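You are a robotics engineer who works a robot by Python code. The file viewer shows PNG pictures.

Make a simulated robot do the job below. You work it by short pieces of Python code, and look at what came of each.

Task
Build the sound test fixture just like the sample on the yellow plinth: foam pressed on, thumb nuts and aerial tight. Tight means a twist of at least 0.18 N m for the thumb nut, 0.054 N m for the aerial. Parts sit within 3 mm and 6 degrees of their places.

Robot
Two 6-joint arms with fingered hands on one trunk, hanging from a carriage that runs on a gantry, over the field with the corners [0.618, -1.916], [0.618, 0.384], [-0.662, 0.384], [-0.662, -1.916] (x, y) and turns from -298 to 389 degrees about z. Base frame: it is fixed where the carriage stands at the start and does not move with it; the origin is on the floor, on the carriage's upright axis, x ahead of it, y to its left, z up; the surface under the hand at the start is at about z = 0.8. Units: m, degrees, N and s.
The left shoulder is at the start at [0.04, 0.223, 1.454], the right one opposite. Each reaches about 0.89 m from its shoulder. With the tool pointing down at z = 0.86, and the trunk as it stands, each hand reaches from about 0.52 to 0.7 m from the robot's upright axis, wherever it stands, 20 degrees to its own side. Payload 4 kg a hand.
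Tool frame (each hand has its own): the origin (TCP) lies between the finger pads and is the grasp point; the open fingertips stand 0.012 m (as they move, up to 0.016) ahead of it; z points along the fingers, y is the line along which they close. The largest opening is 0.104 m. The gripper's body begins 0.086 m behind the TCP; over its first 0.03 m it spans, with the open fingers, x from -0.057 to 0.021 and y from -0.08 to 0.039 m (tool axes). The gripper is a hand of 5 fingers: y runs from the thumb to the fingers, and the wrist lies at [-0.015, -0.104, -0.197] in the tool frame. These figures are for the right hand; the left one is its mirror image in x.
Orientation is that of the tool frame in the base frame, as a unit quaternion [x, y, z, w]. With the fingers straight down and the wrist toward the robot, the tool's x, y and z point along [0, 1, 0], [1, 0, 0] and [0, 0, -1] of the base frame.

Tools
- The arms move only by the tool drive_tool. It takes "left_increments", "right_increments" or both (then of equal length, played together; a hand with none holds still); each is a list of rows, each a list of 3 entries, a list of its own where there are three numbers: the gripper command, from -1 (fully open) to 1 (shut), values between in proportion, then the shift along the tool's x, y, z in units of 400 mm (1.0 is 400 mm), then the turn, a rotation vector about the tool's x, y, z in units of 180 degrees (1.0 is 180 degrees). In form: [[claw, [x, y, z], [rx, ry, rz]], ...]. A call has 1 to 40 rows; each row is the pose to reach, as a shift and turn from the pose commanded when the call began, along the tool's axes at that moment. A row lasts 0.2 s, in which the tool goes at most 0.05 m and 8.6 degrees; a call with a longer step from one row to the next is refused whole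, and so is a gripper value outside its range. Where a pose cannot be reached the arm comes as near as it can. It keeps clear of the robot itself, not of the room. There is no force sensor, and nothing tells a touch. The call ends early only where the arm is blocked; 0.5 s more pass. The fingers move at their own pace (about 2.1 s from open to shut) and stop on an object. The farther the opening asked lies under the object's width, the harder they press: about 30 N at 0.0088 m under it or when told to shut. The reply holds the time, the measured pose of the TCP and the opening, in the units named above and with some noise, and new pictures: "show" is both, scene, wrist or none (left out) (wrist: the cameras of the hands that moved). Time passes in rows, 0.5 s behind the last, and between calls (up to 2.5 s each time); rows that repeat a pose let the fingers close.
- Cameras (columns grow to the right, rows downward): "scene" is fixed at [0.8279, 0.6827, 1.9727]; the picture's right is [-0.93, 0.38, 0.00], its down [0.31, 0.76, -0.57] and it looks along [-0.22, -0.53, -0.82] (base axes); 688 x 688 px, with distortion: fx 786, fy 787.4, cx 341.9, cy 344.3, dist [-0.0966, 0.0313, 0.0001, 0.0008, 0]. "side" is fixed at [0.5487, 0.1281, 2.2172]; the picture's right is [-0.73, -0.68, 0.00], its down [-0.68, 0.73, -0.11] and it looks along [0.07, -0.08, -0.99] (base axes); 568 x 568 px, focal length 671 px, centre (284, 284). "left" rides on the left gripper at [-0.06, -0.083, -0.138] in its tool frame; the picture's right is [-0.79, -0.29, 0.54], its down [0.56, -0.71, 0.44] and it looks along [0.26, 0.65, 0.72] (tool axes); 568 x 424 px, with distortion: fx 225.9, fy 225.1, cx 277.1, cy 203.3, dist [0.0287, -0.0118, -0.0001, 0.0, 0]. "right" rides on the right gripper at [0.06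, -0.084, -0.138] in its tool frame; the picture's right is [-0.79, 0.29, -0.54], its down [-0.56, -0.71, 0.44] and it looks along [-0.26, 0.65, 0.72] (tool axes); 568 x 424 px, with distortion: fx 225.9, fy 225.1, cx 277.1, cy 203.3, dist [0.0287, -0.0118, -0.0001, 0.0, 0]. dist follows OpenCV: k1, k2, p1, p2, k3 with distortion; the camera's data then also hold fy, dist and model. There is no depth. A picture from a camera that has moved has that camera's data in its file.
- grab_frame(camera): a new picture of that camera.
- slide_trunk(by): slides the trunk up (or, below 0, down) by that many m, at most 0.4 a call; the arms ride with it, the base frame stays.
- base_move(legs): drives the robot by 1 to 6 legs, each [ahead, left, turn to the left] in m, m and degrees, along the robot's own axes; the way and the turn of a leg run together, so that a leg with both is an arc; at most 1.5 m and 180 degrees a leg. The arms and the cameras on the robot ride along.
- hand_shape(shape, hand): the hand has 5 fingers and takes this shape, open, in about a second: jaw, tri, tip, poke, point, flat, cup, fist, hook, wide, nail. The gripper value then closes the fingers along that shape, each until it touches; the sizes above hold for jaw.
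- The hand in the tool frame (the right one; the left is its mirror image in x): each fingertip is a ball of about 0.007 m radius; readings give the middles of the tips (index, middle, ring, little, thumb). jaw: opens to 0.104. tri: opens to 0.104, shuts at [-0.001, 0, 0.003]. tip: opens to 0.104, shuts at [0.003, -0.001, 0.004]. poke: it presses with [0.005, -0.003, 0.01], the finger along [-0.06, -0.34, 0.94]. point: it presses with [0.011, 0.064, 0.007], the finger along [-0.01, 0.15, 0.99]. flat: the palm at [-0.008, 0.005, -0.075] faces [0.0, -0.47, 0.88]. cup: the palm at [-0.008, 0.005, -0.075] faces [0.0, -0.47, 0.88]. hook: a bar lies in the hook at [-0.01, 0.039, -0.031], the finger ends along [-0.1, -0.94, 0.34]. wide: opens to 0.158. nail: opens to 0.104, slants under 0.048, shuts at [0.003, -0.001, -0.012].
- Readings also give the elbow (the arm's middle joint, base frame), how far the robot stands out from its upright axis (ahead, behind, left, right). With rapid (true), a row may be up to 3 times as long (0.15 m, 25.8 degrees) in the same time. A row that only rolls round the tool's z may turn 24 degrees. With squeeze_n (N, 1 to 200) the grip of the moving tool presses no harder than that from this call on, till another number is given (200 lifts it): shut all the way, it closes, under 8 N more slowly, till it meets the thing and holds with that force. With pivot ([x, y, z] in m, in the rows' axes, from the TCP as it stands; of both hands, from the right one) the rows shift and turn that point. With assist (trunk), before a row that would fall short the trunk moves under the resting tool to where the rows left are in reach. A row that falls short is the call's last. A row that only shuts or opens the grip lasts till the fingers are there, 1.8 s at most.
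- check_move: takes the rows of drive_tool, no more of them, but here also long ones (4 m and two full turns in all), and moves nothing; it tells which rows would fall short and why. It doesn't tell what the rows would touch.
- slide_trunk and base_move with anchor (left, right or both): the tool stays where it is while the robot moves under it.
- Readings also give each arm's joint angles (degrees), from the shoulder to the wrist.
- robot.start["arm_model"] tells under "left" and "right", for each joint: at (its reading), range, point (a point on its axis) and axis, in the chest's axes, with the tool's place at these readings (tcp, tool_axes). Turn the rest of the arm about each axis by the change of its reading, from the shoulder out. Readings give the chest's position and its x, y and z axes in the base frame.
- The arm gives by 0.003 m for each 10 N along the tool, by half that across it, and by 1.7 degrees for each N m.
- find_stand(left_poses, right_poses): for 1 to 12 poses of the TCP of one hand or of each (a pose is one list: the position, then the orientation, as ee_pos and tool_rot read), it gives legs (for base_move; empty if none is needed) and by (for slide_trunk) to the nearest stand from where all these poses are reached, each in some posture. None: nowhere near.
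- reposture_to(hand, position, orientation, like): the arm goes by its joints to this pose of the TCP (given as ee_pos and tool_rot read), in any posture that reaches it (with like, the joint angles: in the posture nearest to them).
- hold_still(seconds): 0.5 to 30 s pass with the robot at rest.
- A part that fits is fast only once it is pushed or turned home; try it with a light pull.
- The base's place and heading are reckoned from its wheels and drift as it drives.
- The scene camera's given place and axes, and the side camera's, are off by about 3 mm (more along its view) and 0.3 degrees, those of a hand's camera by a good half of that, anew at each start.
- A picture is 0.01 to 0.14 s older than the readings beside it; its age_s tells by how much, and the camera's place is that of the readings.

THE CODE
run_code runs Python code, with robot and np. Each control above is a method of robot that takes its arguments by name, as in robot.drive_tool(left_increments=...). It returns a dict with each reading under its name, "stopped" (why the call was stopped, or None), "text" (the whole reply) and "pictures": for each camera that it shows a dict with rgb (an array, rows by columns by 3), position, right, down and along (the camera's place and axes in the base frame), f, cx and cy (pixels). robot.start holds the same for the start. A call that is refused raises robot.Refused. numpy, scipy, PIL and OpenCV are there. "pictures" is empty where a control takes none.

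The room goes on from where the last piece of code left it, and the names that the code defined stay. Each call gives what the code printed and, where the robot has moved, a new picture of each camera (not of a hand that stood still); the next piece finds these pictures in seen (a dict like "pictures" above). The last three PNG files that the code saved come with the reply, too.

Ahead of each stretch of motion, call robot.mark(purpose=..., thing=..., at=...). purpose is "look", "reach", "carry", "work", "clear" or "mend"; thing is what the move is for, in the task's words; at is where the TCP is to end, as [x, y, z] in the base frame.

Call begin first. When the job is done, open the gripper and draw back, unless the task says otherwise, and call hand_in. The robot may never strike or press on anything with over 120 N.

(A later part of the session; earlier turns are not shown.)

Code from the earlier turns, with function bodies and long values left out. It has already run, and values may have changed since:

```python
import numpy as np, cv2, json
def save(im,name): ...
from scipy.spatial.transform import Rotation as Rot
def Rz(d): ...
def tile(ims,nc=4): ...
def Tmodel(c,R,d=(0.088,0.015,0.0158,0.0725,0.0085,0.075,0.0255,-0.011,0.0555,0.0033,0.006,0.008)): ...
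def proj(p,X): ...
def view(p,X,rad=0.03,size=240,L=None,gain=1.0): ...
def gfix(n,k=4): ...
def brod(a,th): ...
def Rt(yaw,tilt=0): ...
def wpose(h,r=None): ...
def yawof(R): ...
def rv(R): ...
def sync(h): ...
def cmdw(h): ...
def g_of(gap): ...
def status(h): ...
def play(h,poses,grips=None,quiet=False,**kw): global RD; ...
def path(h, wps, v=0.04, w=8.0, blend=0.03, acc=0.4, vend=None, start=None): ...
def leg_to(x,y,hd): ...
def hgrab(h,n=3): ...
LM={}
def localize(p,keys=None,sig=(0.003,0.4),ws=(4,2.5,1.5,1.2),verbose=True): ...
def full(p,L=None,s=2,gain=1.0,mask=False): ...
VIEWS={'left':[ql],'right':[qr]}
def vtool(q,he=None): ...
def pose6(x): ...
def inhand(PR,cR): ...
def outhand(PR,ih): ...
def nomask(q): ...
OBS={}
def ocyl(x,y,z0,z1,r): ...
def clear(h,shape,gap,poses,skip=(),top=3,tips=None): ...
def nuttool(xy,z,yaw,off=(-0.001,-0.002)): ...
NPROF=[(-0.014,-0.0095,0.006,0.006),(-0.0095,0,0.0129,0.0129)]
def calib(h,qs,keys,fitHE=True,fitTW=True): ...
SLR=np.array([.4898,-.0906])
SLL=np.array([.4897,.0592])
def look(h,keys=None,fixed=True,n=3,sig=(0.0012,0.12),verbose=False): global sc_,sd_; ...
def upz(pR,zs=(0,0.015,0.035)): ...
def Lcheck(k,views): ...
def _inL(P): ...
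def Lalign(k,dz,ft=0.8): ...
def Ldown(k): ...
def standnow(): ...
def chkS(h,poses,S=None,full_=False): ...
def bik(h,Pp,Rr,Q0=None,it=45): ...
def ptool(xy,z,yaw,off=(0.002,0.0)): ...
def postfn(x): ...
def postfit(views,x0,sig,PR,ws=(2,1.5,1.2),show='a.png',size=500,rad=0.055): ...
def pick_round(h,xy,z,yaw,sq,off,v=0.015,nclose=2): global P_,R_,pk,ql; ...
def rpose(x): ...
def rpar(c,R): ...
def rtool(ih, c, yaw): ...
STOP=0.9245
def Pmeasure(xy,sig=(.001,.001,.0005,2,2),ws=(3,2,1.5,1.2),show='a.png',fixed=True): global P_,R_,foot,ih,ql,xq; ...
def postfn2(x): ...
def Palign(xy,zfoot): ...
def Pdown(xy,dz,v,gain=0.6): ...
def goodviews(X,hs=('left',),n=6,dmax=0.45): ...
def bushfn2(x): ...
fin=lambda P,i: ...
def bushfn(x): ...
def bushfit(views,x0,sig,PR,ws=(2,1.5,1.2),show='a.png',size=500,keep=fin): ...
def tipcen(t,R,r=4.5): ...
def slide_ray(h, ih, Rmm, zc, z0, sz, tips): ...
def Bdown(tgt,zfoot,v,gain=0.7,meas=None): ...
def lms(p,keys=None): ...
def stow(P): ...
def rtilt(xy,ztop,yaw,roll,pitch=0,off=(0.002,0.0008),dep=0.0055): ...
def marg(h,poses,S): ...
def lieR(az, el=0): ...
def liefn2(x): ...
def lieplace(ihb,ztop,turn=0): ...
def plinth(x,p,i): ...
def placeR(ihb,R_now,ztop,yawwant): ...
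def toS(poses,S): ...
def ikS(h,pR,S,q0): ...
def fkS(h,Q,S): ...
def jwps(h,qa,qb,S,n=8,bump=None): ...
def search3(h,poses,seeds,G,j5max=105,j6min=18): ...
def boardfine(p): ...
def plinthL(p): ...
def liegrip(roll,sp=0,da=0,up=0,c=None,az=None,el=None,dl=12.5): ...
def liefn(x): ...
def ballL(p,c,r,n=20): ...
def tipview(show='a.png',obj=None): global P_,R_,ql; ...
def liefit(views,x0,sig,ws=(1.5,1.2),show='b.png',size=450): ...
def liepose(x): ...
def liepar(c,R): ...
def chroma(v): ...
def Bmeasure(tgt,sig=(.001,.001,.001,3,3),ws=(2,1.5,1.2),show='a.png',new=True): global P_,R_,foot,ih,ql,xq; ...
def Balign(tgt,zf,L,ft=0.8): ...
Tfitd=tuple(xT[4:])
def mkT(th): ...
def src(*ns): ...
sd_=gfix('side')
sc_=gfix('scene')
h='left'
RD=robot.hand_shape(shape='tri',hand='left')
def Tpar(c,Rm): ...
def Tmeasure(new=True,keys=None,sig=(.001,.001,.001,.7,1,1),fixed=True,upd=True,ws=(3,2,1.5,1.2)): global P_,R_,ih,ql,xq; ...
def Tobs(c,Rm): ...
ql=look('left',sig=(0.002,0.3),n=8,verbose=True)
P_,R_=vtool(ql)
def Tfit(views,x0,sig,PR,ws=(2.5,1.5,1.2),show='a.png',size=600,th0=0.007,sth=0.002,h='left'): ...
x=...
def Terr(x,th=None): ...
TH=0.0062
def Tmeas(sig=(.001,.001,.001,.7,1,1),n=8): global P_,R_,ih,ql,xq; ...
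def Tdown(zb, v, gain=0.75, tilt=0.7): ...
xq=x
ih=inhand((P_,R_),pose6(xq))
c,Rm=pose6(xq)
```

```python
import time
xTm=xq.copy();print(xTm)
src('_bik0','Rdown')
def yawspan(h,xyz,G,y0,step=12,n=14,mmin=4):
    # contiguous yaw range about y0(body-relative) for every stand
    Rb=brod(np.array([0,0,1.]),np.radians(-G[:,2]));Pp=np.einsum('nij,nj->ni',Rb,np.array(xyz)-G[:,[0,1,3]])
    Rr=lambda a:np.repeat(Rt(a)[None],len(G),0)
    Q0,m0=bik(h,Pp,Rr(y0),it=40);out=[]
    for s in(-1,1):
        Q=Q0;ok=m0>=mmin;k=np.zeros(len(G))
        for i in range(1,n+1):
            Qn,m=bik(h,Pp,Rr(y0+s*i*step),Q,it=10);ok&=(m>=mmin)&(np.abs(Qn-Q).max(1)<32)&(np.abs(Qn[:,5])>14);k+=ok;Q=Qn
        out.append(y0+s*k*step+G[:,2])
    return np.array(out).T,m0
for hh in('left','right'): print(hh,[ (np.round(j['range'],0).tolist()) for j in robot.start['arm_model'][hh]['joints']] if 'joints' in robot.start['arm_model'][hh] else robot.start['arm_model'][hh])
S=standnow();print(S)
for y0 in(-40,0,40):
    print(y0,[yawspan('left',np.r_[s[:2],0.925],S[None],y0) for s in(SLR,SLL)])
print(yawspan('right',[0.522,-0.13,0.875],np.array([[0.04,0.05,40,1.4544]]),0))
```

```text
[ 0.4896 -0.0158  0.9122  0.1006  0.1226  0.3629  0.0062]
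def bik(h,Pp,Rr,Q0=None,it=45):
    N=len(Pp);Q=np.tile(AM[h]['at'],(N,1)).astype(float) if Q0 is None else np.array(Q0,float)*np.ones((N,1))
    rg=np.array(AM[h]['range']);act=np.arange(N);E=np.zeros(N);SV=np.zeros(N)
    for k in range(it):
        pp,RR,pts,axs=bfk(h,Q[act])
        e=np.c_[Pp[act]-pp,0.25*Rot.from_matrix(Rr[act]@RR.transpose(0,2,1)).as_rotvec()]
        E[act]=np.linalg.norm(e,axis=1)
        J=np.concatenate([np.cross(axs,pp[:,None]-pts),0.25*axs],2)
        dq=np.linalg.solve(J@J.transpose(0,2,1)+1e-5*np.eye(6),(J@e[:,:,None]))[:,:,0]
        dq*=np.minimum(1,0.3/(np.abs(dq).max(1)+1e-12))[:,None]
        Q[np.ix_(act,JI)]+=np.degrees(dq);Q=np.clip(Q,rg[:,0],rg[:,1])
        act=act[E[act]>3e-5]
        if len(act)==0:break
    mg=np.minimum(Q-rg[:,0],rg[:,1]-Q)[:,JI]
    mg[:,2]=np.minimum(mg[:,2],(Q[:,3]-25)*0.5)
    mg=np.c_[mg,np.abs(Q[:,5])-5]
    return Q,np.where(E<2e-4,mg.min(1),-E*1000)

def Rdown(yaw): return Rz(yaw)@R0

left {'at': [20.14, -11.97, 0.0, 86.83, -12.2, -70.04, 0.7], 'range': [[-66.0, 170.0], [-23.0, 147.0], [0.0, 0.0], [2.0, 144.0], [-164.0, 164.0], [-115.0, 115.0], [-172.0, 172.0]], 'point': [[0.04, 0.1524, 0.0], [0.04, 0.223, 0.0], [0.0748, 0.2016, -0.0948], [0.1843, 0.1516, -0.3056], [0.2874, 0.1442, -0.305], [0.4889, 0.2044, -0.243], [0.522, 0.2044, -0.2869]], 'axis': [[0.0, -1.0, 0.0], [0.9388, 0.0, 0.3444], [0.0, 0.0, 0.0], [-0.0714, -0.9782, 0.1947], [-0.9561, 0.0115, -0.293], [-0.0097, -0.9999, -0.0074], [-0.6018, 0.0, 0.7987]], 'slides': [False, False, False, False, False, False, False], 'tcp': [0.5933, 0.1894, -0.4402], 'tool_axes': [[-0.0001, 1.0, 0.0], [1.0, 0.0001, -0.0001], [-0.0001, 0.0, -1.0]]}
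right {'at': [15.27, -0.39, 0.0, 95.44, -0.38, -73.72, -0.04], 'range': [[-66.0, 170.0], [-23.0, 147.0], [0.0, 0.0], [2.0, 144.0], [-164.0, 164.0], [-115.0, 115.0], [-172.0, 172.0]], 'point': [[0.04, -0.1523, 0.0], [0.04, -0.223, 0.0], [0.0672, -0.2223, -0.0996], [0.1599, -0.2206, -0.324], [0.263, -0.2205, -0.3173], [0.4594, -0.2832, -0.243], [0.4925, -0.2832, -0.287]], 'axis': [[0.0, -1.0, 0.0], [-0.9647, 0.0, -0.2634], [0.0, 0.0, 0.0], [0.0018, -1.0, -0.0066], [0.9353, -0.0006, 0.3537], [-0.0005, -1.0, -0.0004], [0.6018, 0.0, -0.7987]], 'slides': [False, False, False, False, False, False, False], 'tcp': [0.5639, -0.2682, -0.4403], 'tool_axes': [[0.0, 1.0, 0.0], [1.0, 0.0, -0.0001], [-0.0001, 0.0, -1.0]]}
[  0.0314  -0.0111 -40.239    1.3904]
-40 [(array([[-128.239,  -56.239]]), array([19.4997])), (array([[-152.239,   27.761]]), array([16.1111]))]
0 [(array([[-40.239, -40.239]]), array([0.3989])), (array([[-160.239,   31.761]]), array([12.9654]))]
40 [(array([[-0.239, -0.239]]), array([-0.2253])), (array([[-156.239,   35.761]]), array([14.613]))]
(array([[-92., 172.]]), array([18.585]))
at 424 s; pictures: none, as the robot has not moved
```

```python
JK=np.array([0.588,0.062])
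def bestspan(h,xyz,G,y0s):
    best=np.zeros(len(G));rg=np.zeros((len(G),2))
    for y0 in y0s:
        r,m=yawspan(h,xyz,G,y0,step=15,n=12);w=r[:,1]-r[:,0];b=w>best;best[b]=w[b];rg[b]=r[b]
    return best,rg
def anyyaw(h,xyz,G,yaws,dz=0.06):
    Rb=brod(np.array([0,0,1.]),np.radians(-G[:,2]));M=[]
    for y in yaws:
        M.append(np.min([bik(h,np.einsum('nij,nj->ni',Rb,np.array(xyz)+[0,0,d]-G[:,[0,1,3]]),Rb@Rt(y),it=25)[1] for d in(0,dz)],0))
    return np.array(M).T
t0=time.time()
GR_=np.array([(x,y,hd,z) for x in(-0.08,-0.04,0,0.04,0.08) for y in(-0.2,-0.1,0,0.1,0.2) for hd in(10,25,40,55) for z in(1.39,1.4544,1.5)])
GL_=GR_*[1,1,-1,1]+[0,-0.04,0,0]
res_={}
for hh,G in(('right',GR_),('left',GL_)):
    s=1 if hh=='right' else -1
    pk_=[anyyaw(hh,p,G,(-40,-20,0,20,40)).max(1) for p in([.6751,-.2482,.823],[.6452,-.3122,.823],[.701,-.2131,.836],[.7648,-.057,.846],[.783,-.141,.846],[.7839,-.2007,.838])]
    pk_=np.array(pk_).T;keep=pk_.min(1)>5;G=G[keep];pk_=pk_[keep]
    sp=[bestspan(hh,p,G,(0,)) for p in([.4898,-.0906,.925],[.4897,.0592,.925],[.588,.062,.86])]
    W=np.array([a for a,b in sp]).T;o=np.argsort(-W.min(1)-0.01*W.sum(1));res_[hh]=(G,pk_,sp)
    print(hh,len(G),time.time()-t0)
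    for i in o[:8]: print(G[i],pk_[i].round(0),W[i],[b[i].tolist() for a,b in sp])
```

```text
right 50 3.8873138427734375
[ 0.08  0.   55.    1.5 ] [21. 16. 22. 19. 16. 13.] [285. 150. 315.] [[-80.0, 205.0], [25.0, 175.0], [-110.0, 205.0]]
[ 0.08  0.1  40.    1.5 ] [16. 15. 17. 16. 11.  6.] [270. 150. 315.] [[-95.0, 175.0], [10.0, 160.0], [-125.0, 190.0]]
[ 0.     -0.1    55.      1.4544] [23. 24. 22. 12. 12. 11.] [240. 150. 225.] [[-65.0, 175.0], [10.0, 160.0], [-80.0, 145.0]]
[ 0.04  0.   55.    1.5 ] [17. 18. 18. 14. 11.  6.] [135. 180. 300.] [[-80.0, 55.0], [-5.0, 175.0], [-110.0, 190.0]]
[ 0.04 -0.1  55.    1.5 ] [19. 21. 19. 11. 11.  9.] [255. 135. 210.] [[-80.0, 175.0], [40.0, 175.0], [-65.0, 145.0]]
[-0.04 -0.2  55.    1.39] [27. 30. 25.  7. 10. 12.] [210. 135. 150.] [[-50.0, 160.0], [10.0, 145.0], [-35.0, 115.0]]
[ 0.04   -0.1    55.      1.4544] [26. 25. 26. 19. 19. 18.] [240. 120. 270.] [[-65.0, 175.0], [40.0, 160.0], [-95.0, 175.0]]
[ 0.04    0.1    40.      1.4544] [19. 19. 20. 17. 13.  8.] [120. 150. 300.] [[-80.0, 40.0], [-5.0, 145.0], [-125.0, 175.0]]
left 31 8.885059356689453
[  0.04  -0.24 -25.     1.39] [17.  7. 22. 18. 13.  8.] [150.   0. 240.] [[-130.0, 20.0], [0.0, 0.0], [-130.0, 110.0]]
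[  0.08   0.06 -55.     1.39] [17. 10. 21. 28. 21. 13.] [  0.  75. 240.] [[0.0, 0.0], [-85.0, -10.0], [-175.0, 65.0]]
[  0.08    -0.14   -40.       1.4544] [17.  8. 22. 22. 16. 11.] [150.   0. 150.] [[-160.0, -10.0], [0.0, 0.0], [-40.0, 110.0]]
[  0.08    -0.04   -55.       1.4544] [20. 15. 22. 25. 19. 14.] [150.   0. 150.] [[-175.0, -25.0], [0.0, 0.0], [-55.0, 95.0]]
[  0.08  -0.24 -40.     1.5 ] [20. 17. 20. 15. 12.  8.] [270.   0.   0.] [[-175.0, 95.0], [0.0, 0.0], [0.0, 0.0]]
[  0.04  -0.14 -40.     1.39] [21. 12. 25. 25. 19. 14.] [150.   0. 120.] [[-145.0, 5.0], [0.0, 0.0], [-40.0, 80.0]]
[  0.08  -0.14 -55.     1.5 ] [20. 19. 22. 18. 16. 12.] [270.   0.   0.] [[-190.0, 80.0], [0.0, 0.0], [0.0, 0.0]]
[  0.04    -0.24   -40.       1.4544] [22. 20. 22. 17. 13. 10.] [255.   0.   0.] [[-175.0, 80.0], [0.0, 0.0], [0.0, 0.0]]
at 424 s; pictures: none, as the robot has not moved
```

```python
t0=time.time()
G0=np.array([(x,y,hd,z) for x in(-0.16,-0.12,-0.08,-0.04,0,0.04,0.08,0.12) for y in(-0.3,-0.22,-0.14,-0.07,0,0.07,0.14,0.22) for hd in(10,25,40,55,70,85) for z in(1.39,1.45,1.51,1.57,1.63)])
for hh,G in(('right',G0),):
    pk_=np.array([anyyaw(hh,p,G,(-30,0,30,60)).max(1) for p in([.6751,-.2482,.823],[.6452,-.3122,.823])]).T
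    keep=pk_.min(1)>6;G=G[keep];pk_=pk_[keep];print(len(G),time.time()-t0)
    sp=[bestspan(hh,p,G,(0,40)) for p in([.4898,-.0906,.925],[.4897,.0592,.925])]
    W=np.array([a for a,b in sp]).T;o=np.argsort(-W.min(1)-0.01*W.sum(1))[:25];G2=G[o]
    pk2=np.array([anyyaw(hh,p,G2,(-40,-20,0,20,40,60)).max(1) for p in([.701,-.2131,.836],[.7648,-.057,.846],[.783,-.141,.846],[.7839,-.2007,.838])]).T
    sj=bestspan(hh,[.588,.062,.86],G2,(0,))
    for k,i in enumerate(o): print(G[i],pk_[i].round(0),W[i],[b[i].tolist() for a,b in sp],pk2[k].round(0),sj[1][k])
print(time.time()-t0)
```

```text
411 5.441774368286133
[ 0.12 -0.3  85.    1.57] [15. 18.] [315. 315.] [[-80.0, 235.0], [-80.0, 235.0]] [15.  6.  6.  6.] [ 85. 130.]
[ 0.   -0.22 70.    1.51] [15. 19.] [270. 315.] [[-70.0, 200.0], [-95.0, 220.0]] [15. -7. -0. -1.] [-20. 115.]
[ 0.08 -0.3  85.    1.57] [12. 15.] [315. 270.] [[-80.0, 235.0], [-65.0, 205.0]] [11. -7. -0. -7.] [ 85. 100.]
[ 0.04 -0.3  85.    1.51] [20. 18.] [270. 315.] [[-50.0, 220.0], [-80.0, 235.0]] [19.  7.  8.  9.] [-20. 130.]
[ 0.04 -0.22 70.    1.51] [19. 22.] [270. 270.] [[-70.0, 200.0], [-80.0, 190.0]] [19.  8. 10.  9.] [-35. 130.]
[ 0.08 -0.3  85.    1.51] [23. 18.] [270. 270.] [[-50.0, 220.0], [-65.0, 205.0]] [23. 13. 14. 15.] [-35. 145.]
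[ 0.08 -0.22 85.    1.51] [16.  7.] [285. 255.] [[-50.0, 235.0], [-50.0, 205.0]] [22. 17. 17. 16.] [-95. 175.]
[ 0.12 -0.22 85.    1.51] [15.  7.] [285. 255.] [[-55.0, 230.0], [-50.0, 205.0]] [21. 21. 21. 20.] [-80. 235.]
[ 0.04 -0.14 70.    1.51] [20. 16.] [285. 255.] [[-70.0, 215.0], [-65.0, 190.0]] [20. 13. 11.  9.] [-80. 160.]
[-0.04 -0.22 70.    1.51] [10. 14.] [270. 255.] [[-70.0, 200.0], [-80.0, 175.0]] [  9. -37. -32. -38.] [-5. 85.]
[ 0.12 -0.3  85.    1.51] [26. 17.] [270. 255.] [[-55.0, 215.0], [-50.0, 205.0]] [26. 17. 19. 19.] [-50. 160.]
[ 0.   -0.07 55.    1.51] [12. 15.] [270. 255.] [[-80.0, 190.0], [-80.0, 175.0]] [ 12.  -4. -10. -16.] [-50. 115.]
[-0.04 -0.14 55.    1.51] [ 9. 11.] [255. 255.] [[-80.0, 175.0], [-80.0, 175.0]] [  7. -44. -48. -49.] [-5. 85.]
[ 0.04 -0.3  85.    1.57] [ 6. 12.] [315. 240.] [[-80.0, 235.0], [-65.0, 175.0]] [  6. -33. -25. -28.] [0. 0.]
[-0.08 -0.14 55.    1.45] [14. 17.] [240. 270.] [[-70.0, 170.0], [-95.0, 175.0]] [ 12. -38. -38. -41.] [-20. 100.]
[-0.04 -0.22 70.    1.45] [21. 21.] [240. 240.] [[-50.0, 190.0], [-65.0, 175.0]] [20.  3.  5.  6.] [-35. 115.]
[ 0.08 -0.14 70.    1.57] [11. 12.] [300. 225.] [[-70.0, 230.0], [10.0, 235.0]] [12.  6. -0. -5.] [ 70. 130.]
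[ 0.04 -0.3  70.    1.51] [18. 22.] [255. 225.] [[-65.0, 190.0], [-50.0, 175.0]] [18. -5.  4.  7.] [ 10. 100.]
[ 0.   -0.3  70.    1.45] [24. 27.] [225. 255.] [[-50.0, 175.0], [-65.0, 190.0]] [23.  4.  9. 12.] [-20. 115.]
[ 0.04 -0.3  70.    1.45] [28. 30.] [225. 255.] [[-50.0, 175.0], [-65.0, 190.0]] [27. 13. 17. 18.] [-20. 130.]
[-0.04 -0.14 55.    1.45] [19. 22.] [225. 240.] [[-65.0, 160.0], [-70.0, 170.0]] [18. -1. -1. -1.] [-35. 115.]
[-0.04 -0.3  70.    1.45] [20. 24.] [240. 225.] [[-55.0, 185.0], [-65.0, 160.0]] [ 19. -23.  -6.  -1.] [ -5. 100.]
[ 0.04 -0.22 70.    1.45] [28. 15.] [240. 225.] [[-50.0, 190.0], [-50.0, 175.0]] [28. 19. 20. 20.] [-65. 160.]
[ 0.   -0.22 70.    1.45] [25. 18.] [240. 225.] [[-50.0, 190.0], [-50.0, 175.0]] [24. 13. 14. 14.] [-50. 130.]
[-0.12 -0.07 40.    1.39] [10. 15.] [210. 255.] [[-70.0, 140.0], [-95.0, 160.0]] [  4. -63. -71. -73.] [-20.  85.]
9.527667760848999
at 424 s; pictures: none, as the robot has not moved
```

```python
X=np.array([[-0.13,0.315,1.03],[0.1,0.4,1.03],[0.3,0.3,1.03],[-0.25,0.0,1.2],[-0.13,0.315,0.5],[0.1,0.4,0.5]])
cand=[]
for hh in VIEWS:
    for i,v in enumerate(VIEWS[hh]):
        a=np.array(v['along']);cand.append((a[:2]@np.array([-0.7,0.7]),hh,i))
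cand.sort(reverse=True);print(cand[:8])
ims=[]
for _,hh,i in cand[:1]+cand[4:5]+cand[10:11]+cand[20:21]:
    v=VIEWS[hh][i];im=full(v,s=1.4,gain=1.4)
    for P in X:
        if (P-v['position'])@v['along']>0.05:
            u=proj(v,P)[0]*1.4
            if np.abs(u).max()<3000: cv2.circle(im,(int(u[0]),int(u[1])),5,(255,0,255),2)
    ims.append(im);print(v['position'],v['along'])
save(tile(ims,2),'a.png')
S2=np.array([0.045,-0.14,70,1.51])
for nm,p_ in(('SR',[.4898,-.0906,.925]),('SL',[.4897,.0592,.925]),('J',[.588,.062,.86])):
    r,m=yawspan('right',p_,S2[None],0,step=5,n=40);print(nm,r,m)
    ys=np.arange(r[0,0],r[0,1]+1,20);print(chkS('right',[nuttool(p_[:2],p_[2],y,(-0.0045,-0.0005)) for y in ys],S2))
for p_ in([.6751,-.2482,.823],[.6452,-.3122,.823],[.701,-.2131,.836],[.7648,-.057,.846],[.783,-.141,.846],[.7839,-.2007,.838]):
    print(p_,anyyaw('right',p_,S2[None],np.arange(-100,101,20)).round(0))
```

```text
[(np.float64(0.5888167993962581), 'right', 62), (np.float64(0.5874994716557306), 'right', 61), (np.float64(0.5872959141884943), 'right', 60), (np.float64(0.5865812409016198), 'right', 59), (np.float64(0.5684379924374471), 'left', 59), (np.float64(0.5684113195601441), 'left', 60), (np.float64(0.4286564732470157), 'left', 61), (np.float64(0.41368232153083423), 'left', 47)]
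[ 0.5617 -0.2348  1.0215] [-0.1633  0.6778 -0.7168]
[0.7984 0.1643 0.9815] [-0.1404  0.6717 -0.7274]
[ 0.7254 -0.0065  0.9828] [ 0.2195  0.6611 -0.7175]
[0.7342 0.1528 0.9681] [ 0.2873  0.6367 -0.7156]
SR [[-70. 215.]] [15.5869]
ok
SL [[-70. 195.]] [26.0222]
ok
J [[-85. 165.]] [27.3259]
ok
[0.6751, -0.2482, 0.823] [[  10.   15.   18.   20.   20.   18.  -92.  -60.   13.  -64. -115.]]
[0.6452, -0.3122, 0.823] [[   8.   18.   21.   18.   13.   10. -171. -211.    6.  -59.  -43.]]
[0.701, -0.2131, 0.836] [[  5.  13.  17.  19.  20.  19.   1. -36.  12.  -0. -32.]]
[0.7648, -0.057, 0.846] [[-73. -46. -16.   3.   9.  12.  13.  13.  10. -24. -81.]]
[0.783, -0.141, 0.846] [[ -71.  -40.   -2.    7.   11.   12.   10.    9.   -2.  -62. -121.]]
[0.7839, -0.2007, 0.838] [[ -73.  -38.   -4.    7.   10.   10.    3.    3.  -42.  -90. -147.]]
at 424 s; pictures: scene, side, a.png
```

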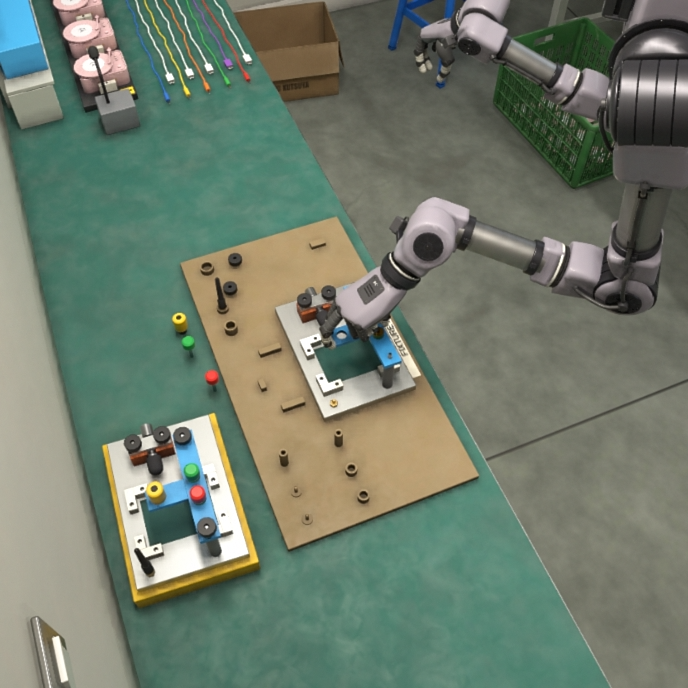

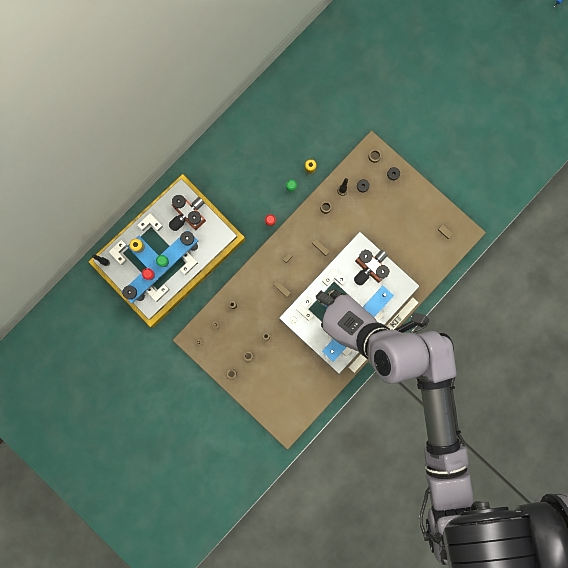

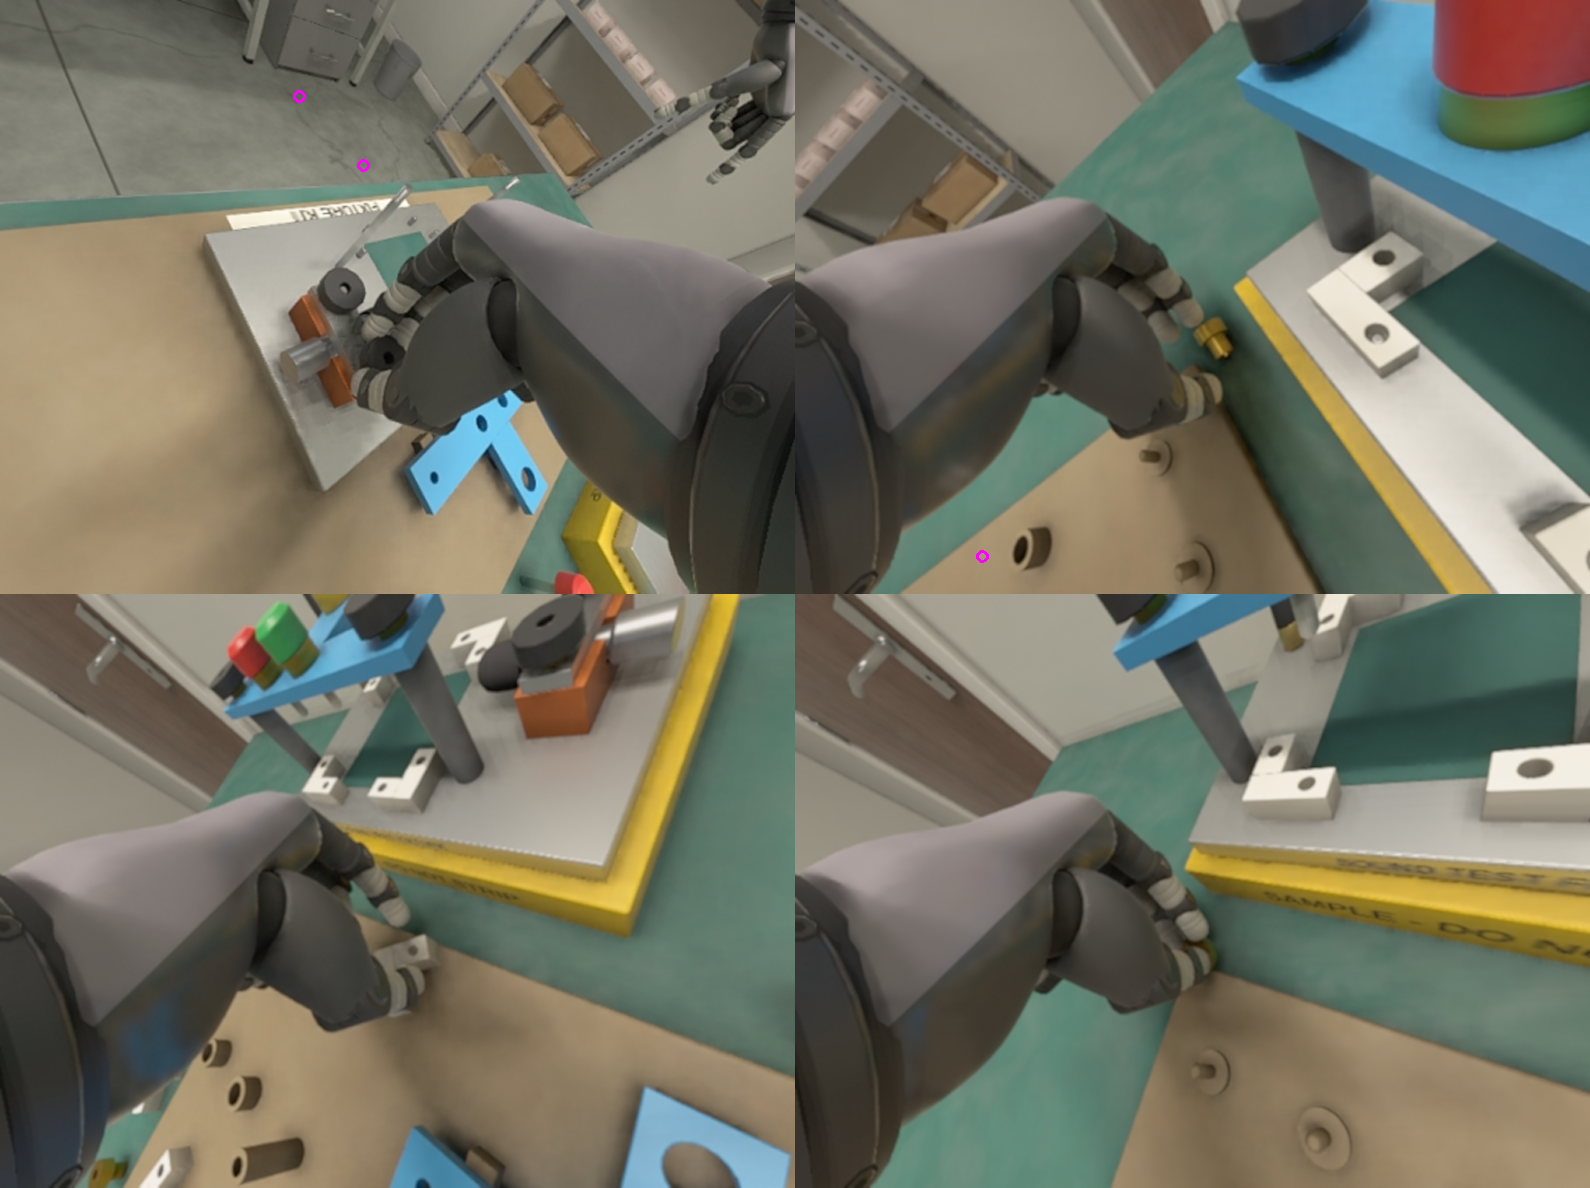

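```python
p,R=cmdw(h)
robot.mark(purpose='clear',thing='blue T bridge',at=[float(a) for a in p+[0,0,0.12]])
play(h,[(p+[0,0,0.0008],R),(p+[0,0,0.0008],R)],[g_of(0.102)]*2)
ql=look('left',sig=(0.002,0.3),n=8);P_,R_=vtool(ql);print(np.array(RD['left_fingertips'])[[0,1,4]])
x,_=Tfit([nomask(ql),sd_,sc_],xTm,(.001,.001,.001,.7,2,3),(P_,R_),th0=TH,sth=1e-5)
print(Terr(x).round(2))
```

```text
left t=426.3 pos [ 0.5183 -0.01    0.9122] yaw 0.07 z-axis [ 0.0085  0.0085 -0.9999] | meas-cmd mm [ 1.7  -0.78  0.53] deg [-0.12  0.24  0.18] gap 0.0976 stopped None
[[-0.0114  0.0567  0.0034]
 [ 0.0107  0.0573  0.0034]
 [ 0.     -0.0588  0.0017]]
fit [ 0.4896 -0.0157  0.9119  0.0271 -0.019   0.6629  0.0062] sd [0.     0.     0.0001 0.0305 0.0732 0.1127 0.    ] ['155/180 0.18', '125/127 0.14', '113/128 0.28']
[[ -0.24  -0.   -18.8 ]
 [ -0.21  -0.   -18.85]]
at 426 s; pictures: scene, left, side, a.png
```

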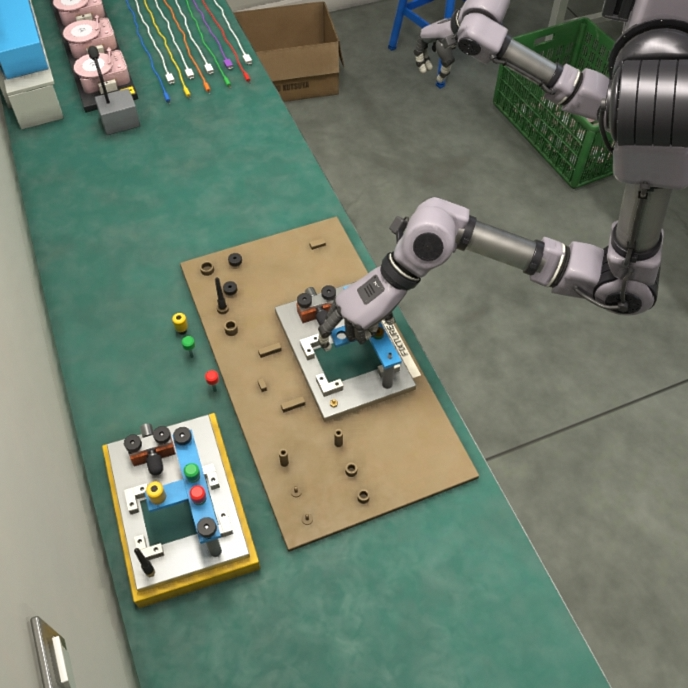

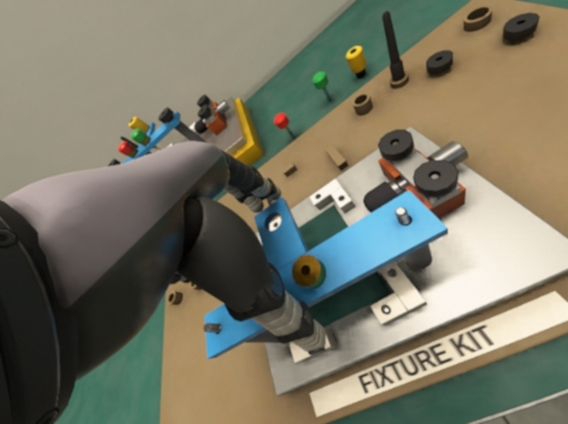

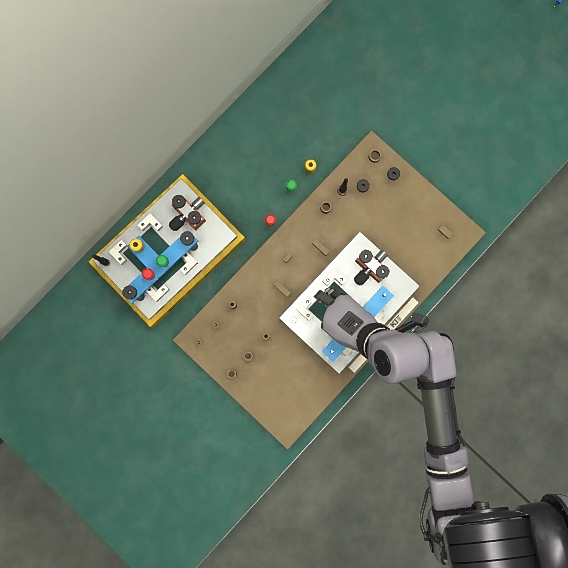

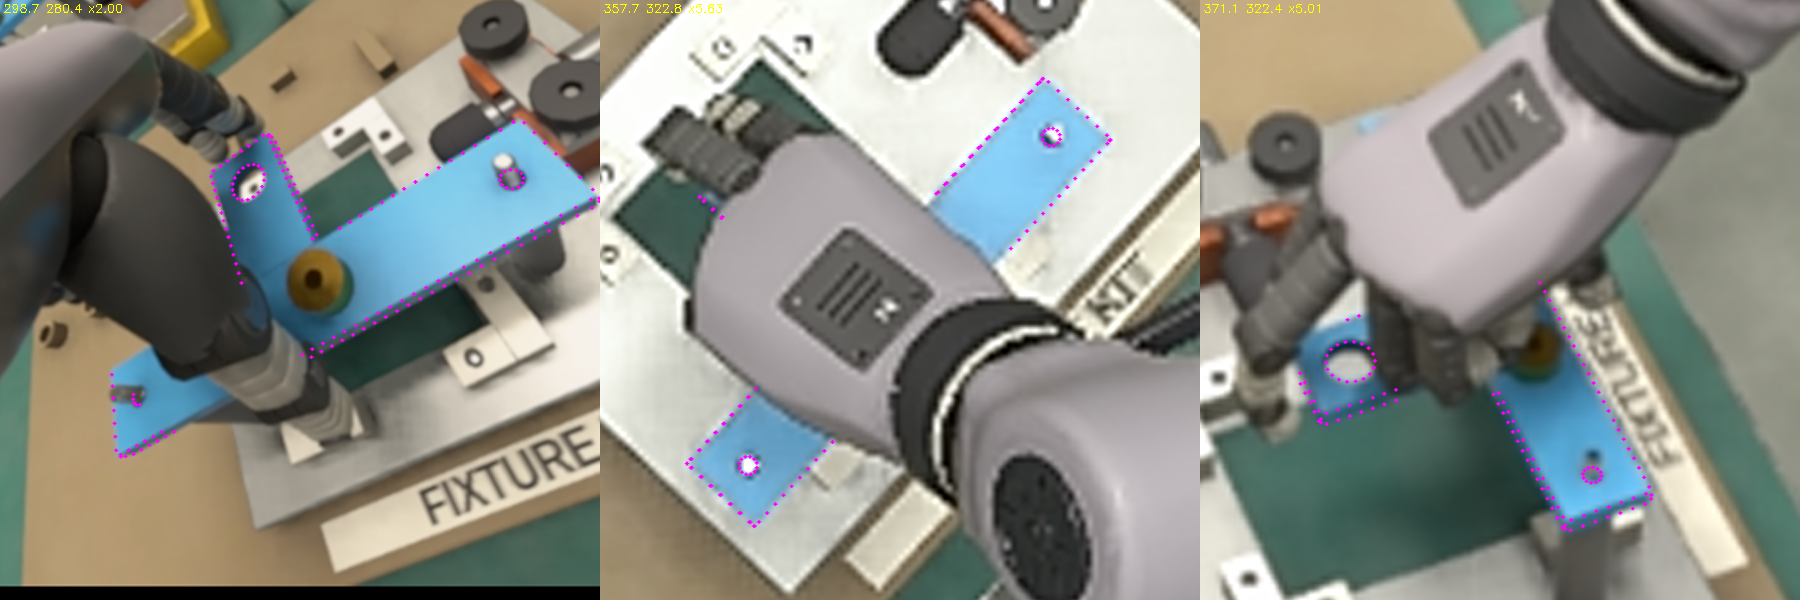

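```python
xTm=x.copy();Tobs(*pose6(xTm))
cTm,RTm=pose6(xTm)
for k,y in(('bushR',0.0256),('bushG',-0.011)):
    b=cTm+RTm@[0,y,0];OBS[k]=ocyl(b[0],b[1],b[2]-0.0122,b[2]+0.0093,0.0098)
LM['T']=lambda p:Tmodel(*pose6(xTm),Tfitd)
RD=robot.slide_trunk(by=0.12);print(RD['stopped'],RD['chest position'],RD['left_ee_pos'],RD['right_ee_pos'])
sync('left');sync('right')
leg=leg_to(0.045,-0.14,70);print(leg)
robot.mark(purpose='reach',thing='thumb nut',at=[0.6751,-0.2482,0.824])
RD=robot.base_move(legs=[leg]);print(RD['stopped'],RD['robot x, y, heading'])
sync('left');sync('right');h='right';status('left');status('right');print(standnow())
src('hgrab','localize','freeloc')
```

```text
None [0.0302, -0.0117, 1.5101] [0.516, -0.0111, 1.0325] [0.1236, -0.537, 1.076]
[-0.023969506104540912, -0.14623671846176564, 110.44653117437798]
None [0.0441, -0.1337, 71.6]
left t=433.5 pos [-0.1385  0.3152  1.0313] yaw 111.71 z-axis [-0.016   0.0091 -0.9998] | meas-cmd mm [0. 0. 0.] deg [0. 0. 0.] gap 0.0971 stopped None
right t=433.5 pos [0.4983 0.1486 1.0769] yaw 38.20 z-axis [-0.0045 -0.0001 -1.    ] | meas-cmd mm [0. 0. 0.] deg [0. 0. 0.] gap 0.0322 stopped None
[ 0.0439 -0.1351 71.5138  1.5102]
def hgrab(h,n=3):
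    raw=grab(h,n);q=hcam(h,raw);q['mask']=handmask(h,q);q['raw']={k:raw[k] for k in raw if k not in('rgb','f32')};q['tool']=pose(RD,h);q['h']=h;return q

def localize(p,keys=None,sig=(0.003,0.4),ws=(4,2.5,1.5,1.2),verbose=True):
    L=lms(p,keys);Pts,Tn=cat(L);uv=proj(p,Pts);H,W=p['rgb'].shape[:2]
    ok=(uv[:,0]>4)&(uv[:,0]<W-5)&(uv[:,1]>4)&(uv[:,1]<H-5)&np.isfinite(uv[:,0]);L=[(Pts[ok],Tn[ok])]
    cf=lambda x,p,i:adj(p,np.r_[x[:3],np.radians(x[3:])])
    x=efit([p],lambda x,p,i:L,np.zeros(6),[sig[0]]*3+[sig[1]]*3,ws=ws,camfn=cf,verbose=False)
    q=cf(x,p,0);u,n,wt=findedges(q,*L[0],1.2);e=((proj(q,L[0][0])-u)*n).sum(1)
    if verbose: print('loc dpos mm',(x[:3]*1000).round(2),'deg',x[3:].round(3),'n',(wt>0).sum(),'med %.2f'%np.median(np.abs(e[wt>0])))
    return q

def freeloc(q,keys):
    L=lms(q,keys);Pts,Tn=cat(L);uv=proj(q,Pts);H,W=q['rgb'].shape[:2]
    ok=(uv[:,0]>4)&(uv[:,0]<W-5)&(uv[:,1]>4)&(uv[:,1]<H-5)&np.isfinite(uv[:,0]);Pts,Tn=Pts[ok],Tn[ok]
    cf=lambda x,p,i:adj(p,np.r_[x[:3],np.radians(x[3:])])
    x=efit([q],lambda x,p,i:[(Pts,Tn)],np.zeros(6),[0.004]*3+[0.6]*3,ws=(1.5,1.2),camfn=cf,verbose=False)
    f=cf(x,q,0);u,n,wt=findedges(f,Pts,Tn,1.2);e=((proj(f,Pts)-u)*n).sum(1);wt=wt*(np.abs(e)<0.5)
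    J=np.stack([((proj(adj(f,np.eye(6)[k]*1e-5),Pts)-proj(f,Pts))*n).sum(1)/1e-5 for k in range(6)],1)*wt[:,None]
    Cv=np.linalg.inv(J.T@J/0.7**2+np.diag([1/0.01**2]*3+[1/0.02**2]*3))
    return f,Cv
at 433 s; pictures: scene, right, left, side
```

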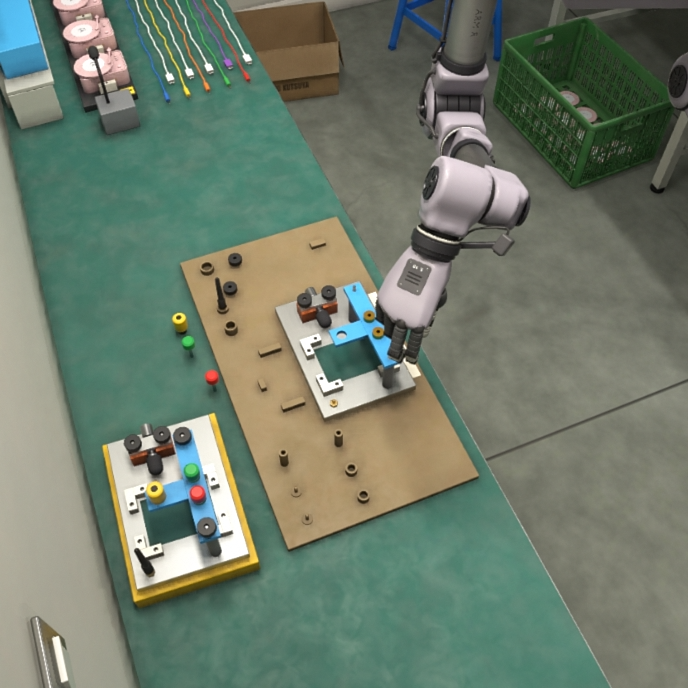

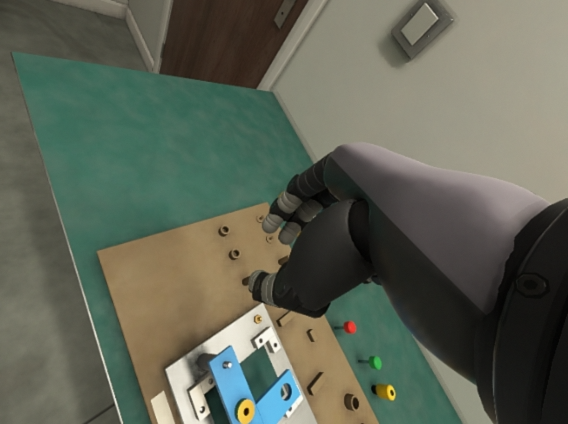

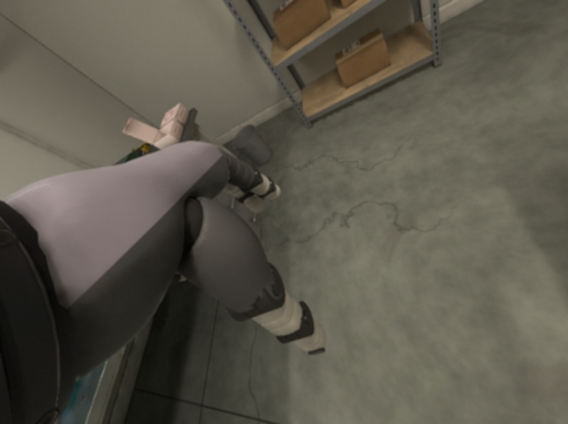

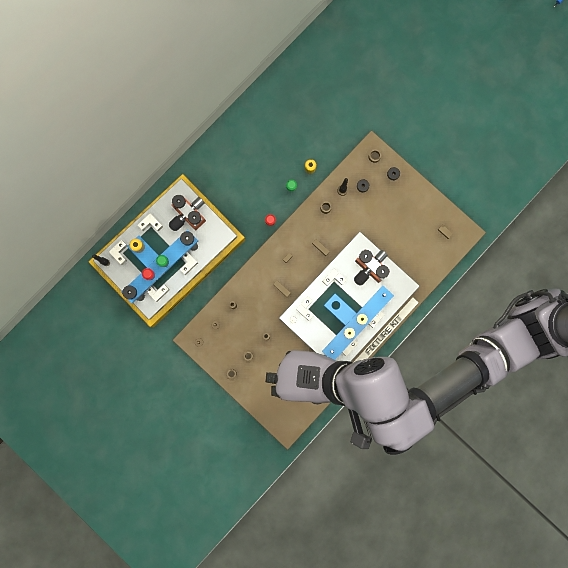

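```python
p=hgrab('right',6)
q=localize(p,None,sig=(0.008,0.8),ws=(8,6,4,2.5,1.5,1.2))
save(np.vstack([full(p,lms(p),s=1.6,gain=1.2),full(q,lms(q),s=1.6,gain=1.2)]),'a.png')
sd_,sc_=gfix('side',8),gfix('scene',8)
```

```text
loc dpos mm [0.96 1.1  0.75] deg [-0.095  0.008 -0.253] n 363 med 0.12
at 433 s; pictures: a.png
```

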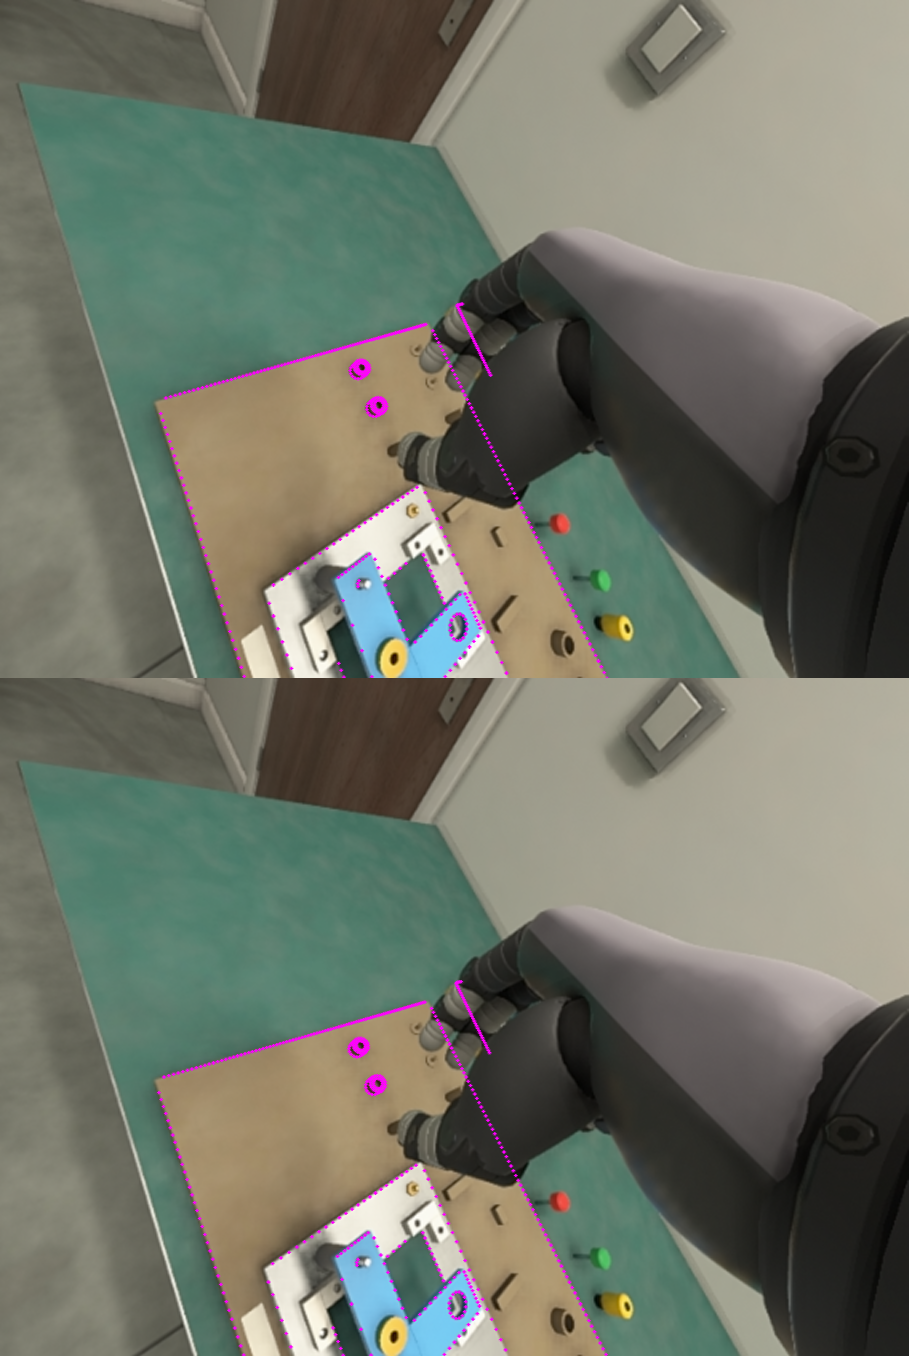

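```python
VIEWS['right'].append(q)
(he,tw),rs=calib('right',[q],None,fitHE=False);TW=tw;print(rs.round(2));status('right')
for i,v in enumerate(VIEWS['right']):
    p_,R__=vtool(v);print(i,p_.round(4),round(yawof(R__)),end=' | ')
print();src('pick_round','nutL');print(NPROF,OBS['nutA'],OBS['nutB'],OBS['aer'],OBS['aerb'],OBS['jack'],OBS['nut1'])
for yw in(-60,-45,-30,-15,0):
    print(yw,clear('right','tri',0.036,upz(nuttool((.6751,-.2482),0.8254,yw,(-0.0045,-0.0005)),(0,0.02,0.05,0.08)),skip=('nutA','board','table')),clear('right','tri',0.036,upz(nuttool((.6452,-.3122),0.8254,yw,(-0.0045,-0.0005)),(0,0.02,0.05,0.08)),skip=('nutB','nutA','board','table'),top=2))
```

```text
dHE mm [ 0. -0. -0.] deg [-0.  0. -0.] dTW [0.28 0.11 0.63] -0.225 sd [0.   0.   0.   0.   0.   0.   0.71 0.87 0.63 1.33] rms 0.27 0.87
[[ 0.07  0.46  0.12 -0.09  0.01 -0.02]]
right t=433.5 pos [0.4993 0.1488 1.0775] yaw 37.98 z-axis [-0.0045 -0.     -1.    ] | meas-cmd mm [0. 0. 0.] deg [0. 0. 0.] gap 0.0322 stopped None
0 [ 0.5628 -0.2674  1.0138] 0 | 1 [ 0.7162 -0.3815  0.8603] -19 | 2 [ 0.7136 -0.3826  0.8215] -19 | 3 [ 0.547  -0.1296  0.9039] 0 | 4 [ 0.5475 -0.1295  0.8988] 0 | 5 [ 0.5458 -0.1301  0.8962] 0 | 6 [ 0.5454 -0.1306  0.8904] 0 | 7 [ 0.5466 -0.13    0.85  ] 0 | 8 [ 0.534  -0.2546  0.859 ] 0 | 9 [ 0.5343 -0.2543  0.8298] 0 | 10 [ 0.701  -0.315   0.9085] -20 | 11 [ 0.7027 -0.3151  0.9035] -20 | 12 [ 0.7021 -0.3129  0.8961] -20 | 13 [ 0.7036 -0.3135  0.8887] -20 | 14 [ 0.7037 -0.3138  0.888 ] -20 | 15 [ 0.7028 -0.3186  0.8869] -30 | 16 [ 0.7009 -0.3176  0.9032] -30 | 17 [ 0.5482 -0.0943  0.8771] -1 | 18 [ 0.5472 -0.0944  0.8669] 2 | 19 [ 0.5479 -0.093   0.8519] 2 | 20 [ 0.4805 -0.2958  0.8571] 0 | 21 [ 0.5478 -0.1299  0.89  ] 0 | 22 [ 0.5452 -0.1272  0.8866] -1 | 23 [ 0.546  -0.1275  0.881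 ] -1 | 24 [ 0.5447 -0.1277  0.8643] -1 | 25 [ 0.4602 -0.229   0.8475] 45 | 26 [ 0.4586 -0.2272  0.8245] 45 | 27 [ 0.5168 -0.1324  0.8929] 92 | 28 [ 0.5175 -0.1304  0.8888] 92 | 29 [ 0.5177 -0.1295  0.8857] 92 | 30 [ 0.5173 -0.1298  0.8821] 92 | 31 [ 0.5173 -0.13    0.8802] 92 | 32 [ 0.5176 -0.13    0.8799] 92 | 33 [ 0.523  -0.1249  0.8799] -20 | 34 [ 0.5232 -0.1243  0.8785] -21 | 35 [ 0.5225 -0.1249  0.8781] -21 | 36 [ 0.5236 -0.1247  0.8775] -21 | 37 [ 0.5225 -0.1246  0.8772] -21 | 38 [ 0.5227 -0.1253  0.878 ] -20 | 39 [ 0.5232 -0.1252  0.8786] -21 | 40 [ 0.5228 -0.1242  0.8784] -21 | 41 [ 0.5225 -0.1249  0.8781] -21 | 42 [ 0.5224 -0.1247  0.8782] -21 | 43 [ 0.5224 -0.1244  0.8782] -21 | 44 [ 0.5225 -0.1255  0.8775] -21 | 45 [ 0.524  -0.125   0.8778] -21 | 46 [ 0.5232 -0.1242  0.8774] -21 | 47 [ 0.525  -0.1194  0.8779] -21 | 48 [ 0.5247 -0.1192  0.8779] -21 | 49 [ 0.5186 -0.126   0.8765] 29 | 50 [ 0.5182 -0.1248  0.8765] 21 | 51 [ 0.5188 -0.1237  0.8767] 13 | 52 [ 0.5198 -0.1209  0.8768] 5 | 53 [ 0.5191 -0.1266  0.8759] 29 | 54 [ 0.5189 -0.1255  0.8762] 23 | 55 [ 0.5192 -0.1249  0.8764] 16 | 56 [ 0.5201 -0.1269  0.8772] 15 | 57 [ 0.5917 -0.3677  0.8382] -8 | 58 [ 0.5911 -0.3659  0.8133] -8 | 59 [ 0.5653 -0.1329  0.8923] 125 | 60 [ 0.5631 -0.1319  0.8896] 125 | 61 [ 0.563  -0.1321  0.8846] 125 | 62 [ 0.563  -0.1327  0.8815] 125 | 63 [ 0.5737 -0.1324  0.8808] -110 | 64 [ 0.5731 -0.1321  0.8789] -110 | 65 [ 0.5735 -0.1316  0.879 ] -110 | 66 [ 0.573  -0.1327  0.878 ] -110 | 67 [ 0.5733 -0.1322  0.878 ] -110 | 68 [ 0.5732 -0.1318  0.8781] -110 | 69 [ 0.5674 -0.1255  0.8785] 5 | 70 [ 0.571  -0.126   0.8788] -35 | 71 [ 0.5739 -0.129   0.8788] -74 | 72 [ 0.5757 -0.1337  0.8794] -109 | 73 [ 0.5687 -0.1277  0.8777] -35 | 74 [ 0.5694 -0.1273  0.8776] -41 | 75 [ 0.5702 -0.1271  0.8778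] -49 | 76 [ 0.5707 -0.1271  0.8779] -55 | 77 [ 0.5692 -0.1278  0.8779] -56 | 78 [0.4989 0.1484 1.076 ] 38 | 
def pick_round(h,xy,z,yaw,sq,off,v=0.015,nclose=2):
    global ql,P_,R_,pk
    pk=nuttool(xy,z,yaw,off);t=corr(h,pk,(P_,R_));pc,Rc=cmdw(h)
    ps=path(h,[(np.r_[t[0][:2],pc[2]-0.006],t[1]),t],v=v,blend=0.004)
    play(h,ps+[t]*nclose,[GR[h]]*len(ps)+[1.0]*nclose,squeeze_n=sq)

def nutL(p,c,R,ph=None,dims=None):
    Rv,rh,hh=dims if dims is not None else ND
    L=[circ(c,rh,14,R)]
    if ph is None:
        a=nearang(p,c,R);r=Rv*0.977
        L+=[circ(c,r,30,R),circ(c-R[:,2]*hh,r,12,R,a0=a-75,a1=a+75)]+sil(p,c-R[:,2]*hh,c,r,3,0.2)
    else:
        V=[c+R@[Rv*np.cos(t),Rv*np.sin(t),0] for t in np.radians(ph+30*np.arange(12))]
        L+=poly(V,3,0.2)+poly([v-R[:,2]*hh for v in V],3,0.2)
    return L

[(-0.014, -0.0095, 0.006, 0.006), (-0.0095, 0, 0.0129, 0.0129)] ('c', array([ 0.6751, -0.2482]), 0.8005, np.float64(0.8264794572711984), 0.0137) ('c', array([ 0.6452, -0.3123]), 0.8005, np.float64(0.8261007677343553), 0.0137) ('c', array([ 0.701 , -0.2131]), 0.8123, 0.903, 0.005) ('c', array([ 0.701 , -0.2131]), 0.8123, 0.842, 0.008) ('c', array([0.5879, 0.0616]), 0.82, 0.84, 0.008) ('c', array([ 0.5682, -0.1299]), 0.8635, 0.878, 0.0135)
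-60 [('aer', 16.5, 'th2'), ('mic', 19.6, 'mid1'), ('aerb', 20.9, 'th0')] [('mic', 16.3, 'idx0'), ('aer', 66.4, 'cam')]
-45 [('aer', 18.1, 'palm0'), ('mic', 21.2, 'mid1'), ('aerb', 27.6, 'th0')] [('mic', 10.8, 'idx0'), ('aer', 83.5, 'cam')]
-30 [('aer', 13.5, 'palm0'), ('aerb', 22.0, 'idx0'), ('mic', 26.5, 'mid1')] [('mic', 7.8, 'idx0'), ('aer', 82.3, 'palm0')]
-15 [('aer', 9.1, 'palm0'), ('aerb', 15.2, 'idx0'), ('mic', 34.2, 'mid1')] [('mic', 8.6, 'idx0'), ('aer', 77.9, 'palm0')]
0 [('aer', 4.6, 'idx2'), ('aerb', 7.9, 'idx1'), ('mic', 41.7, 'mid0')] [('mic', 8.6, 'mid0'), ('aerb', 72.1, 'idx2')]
at 433 s; pictures: none, as the robot has not moved
```

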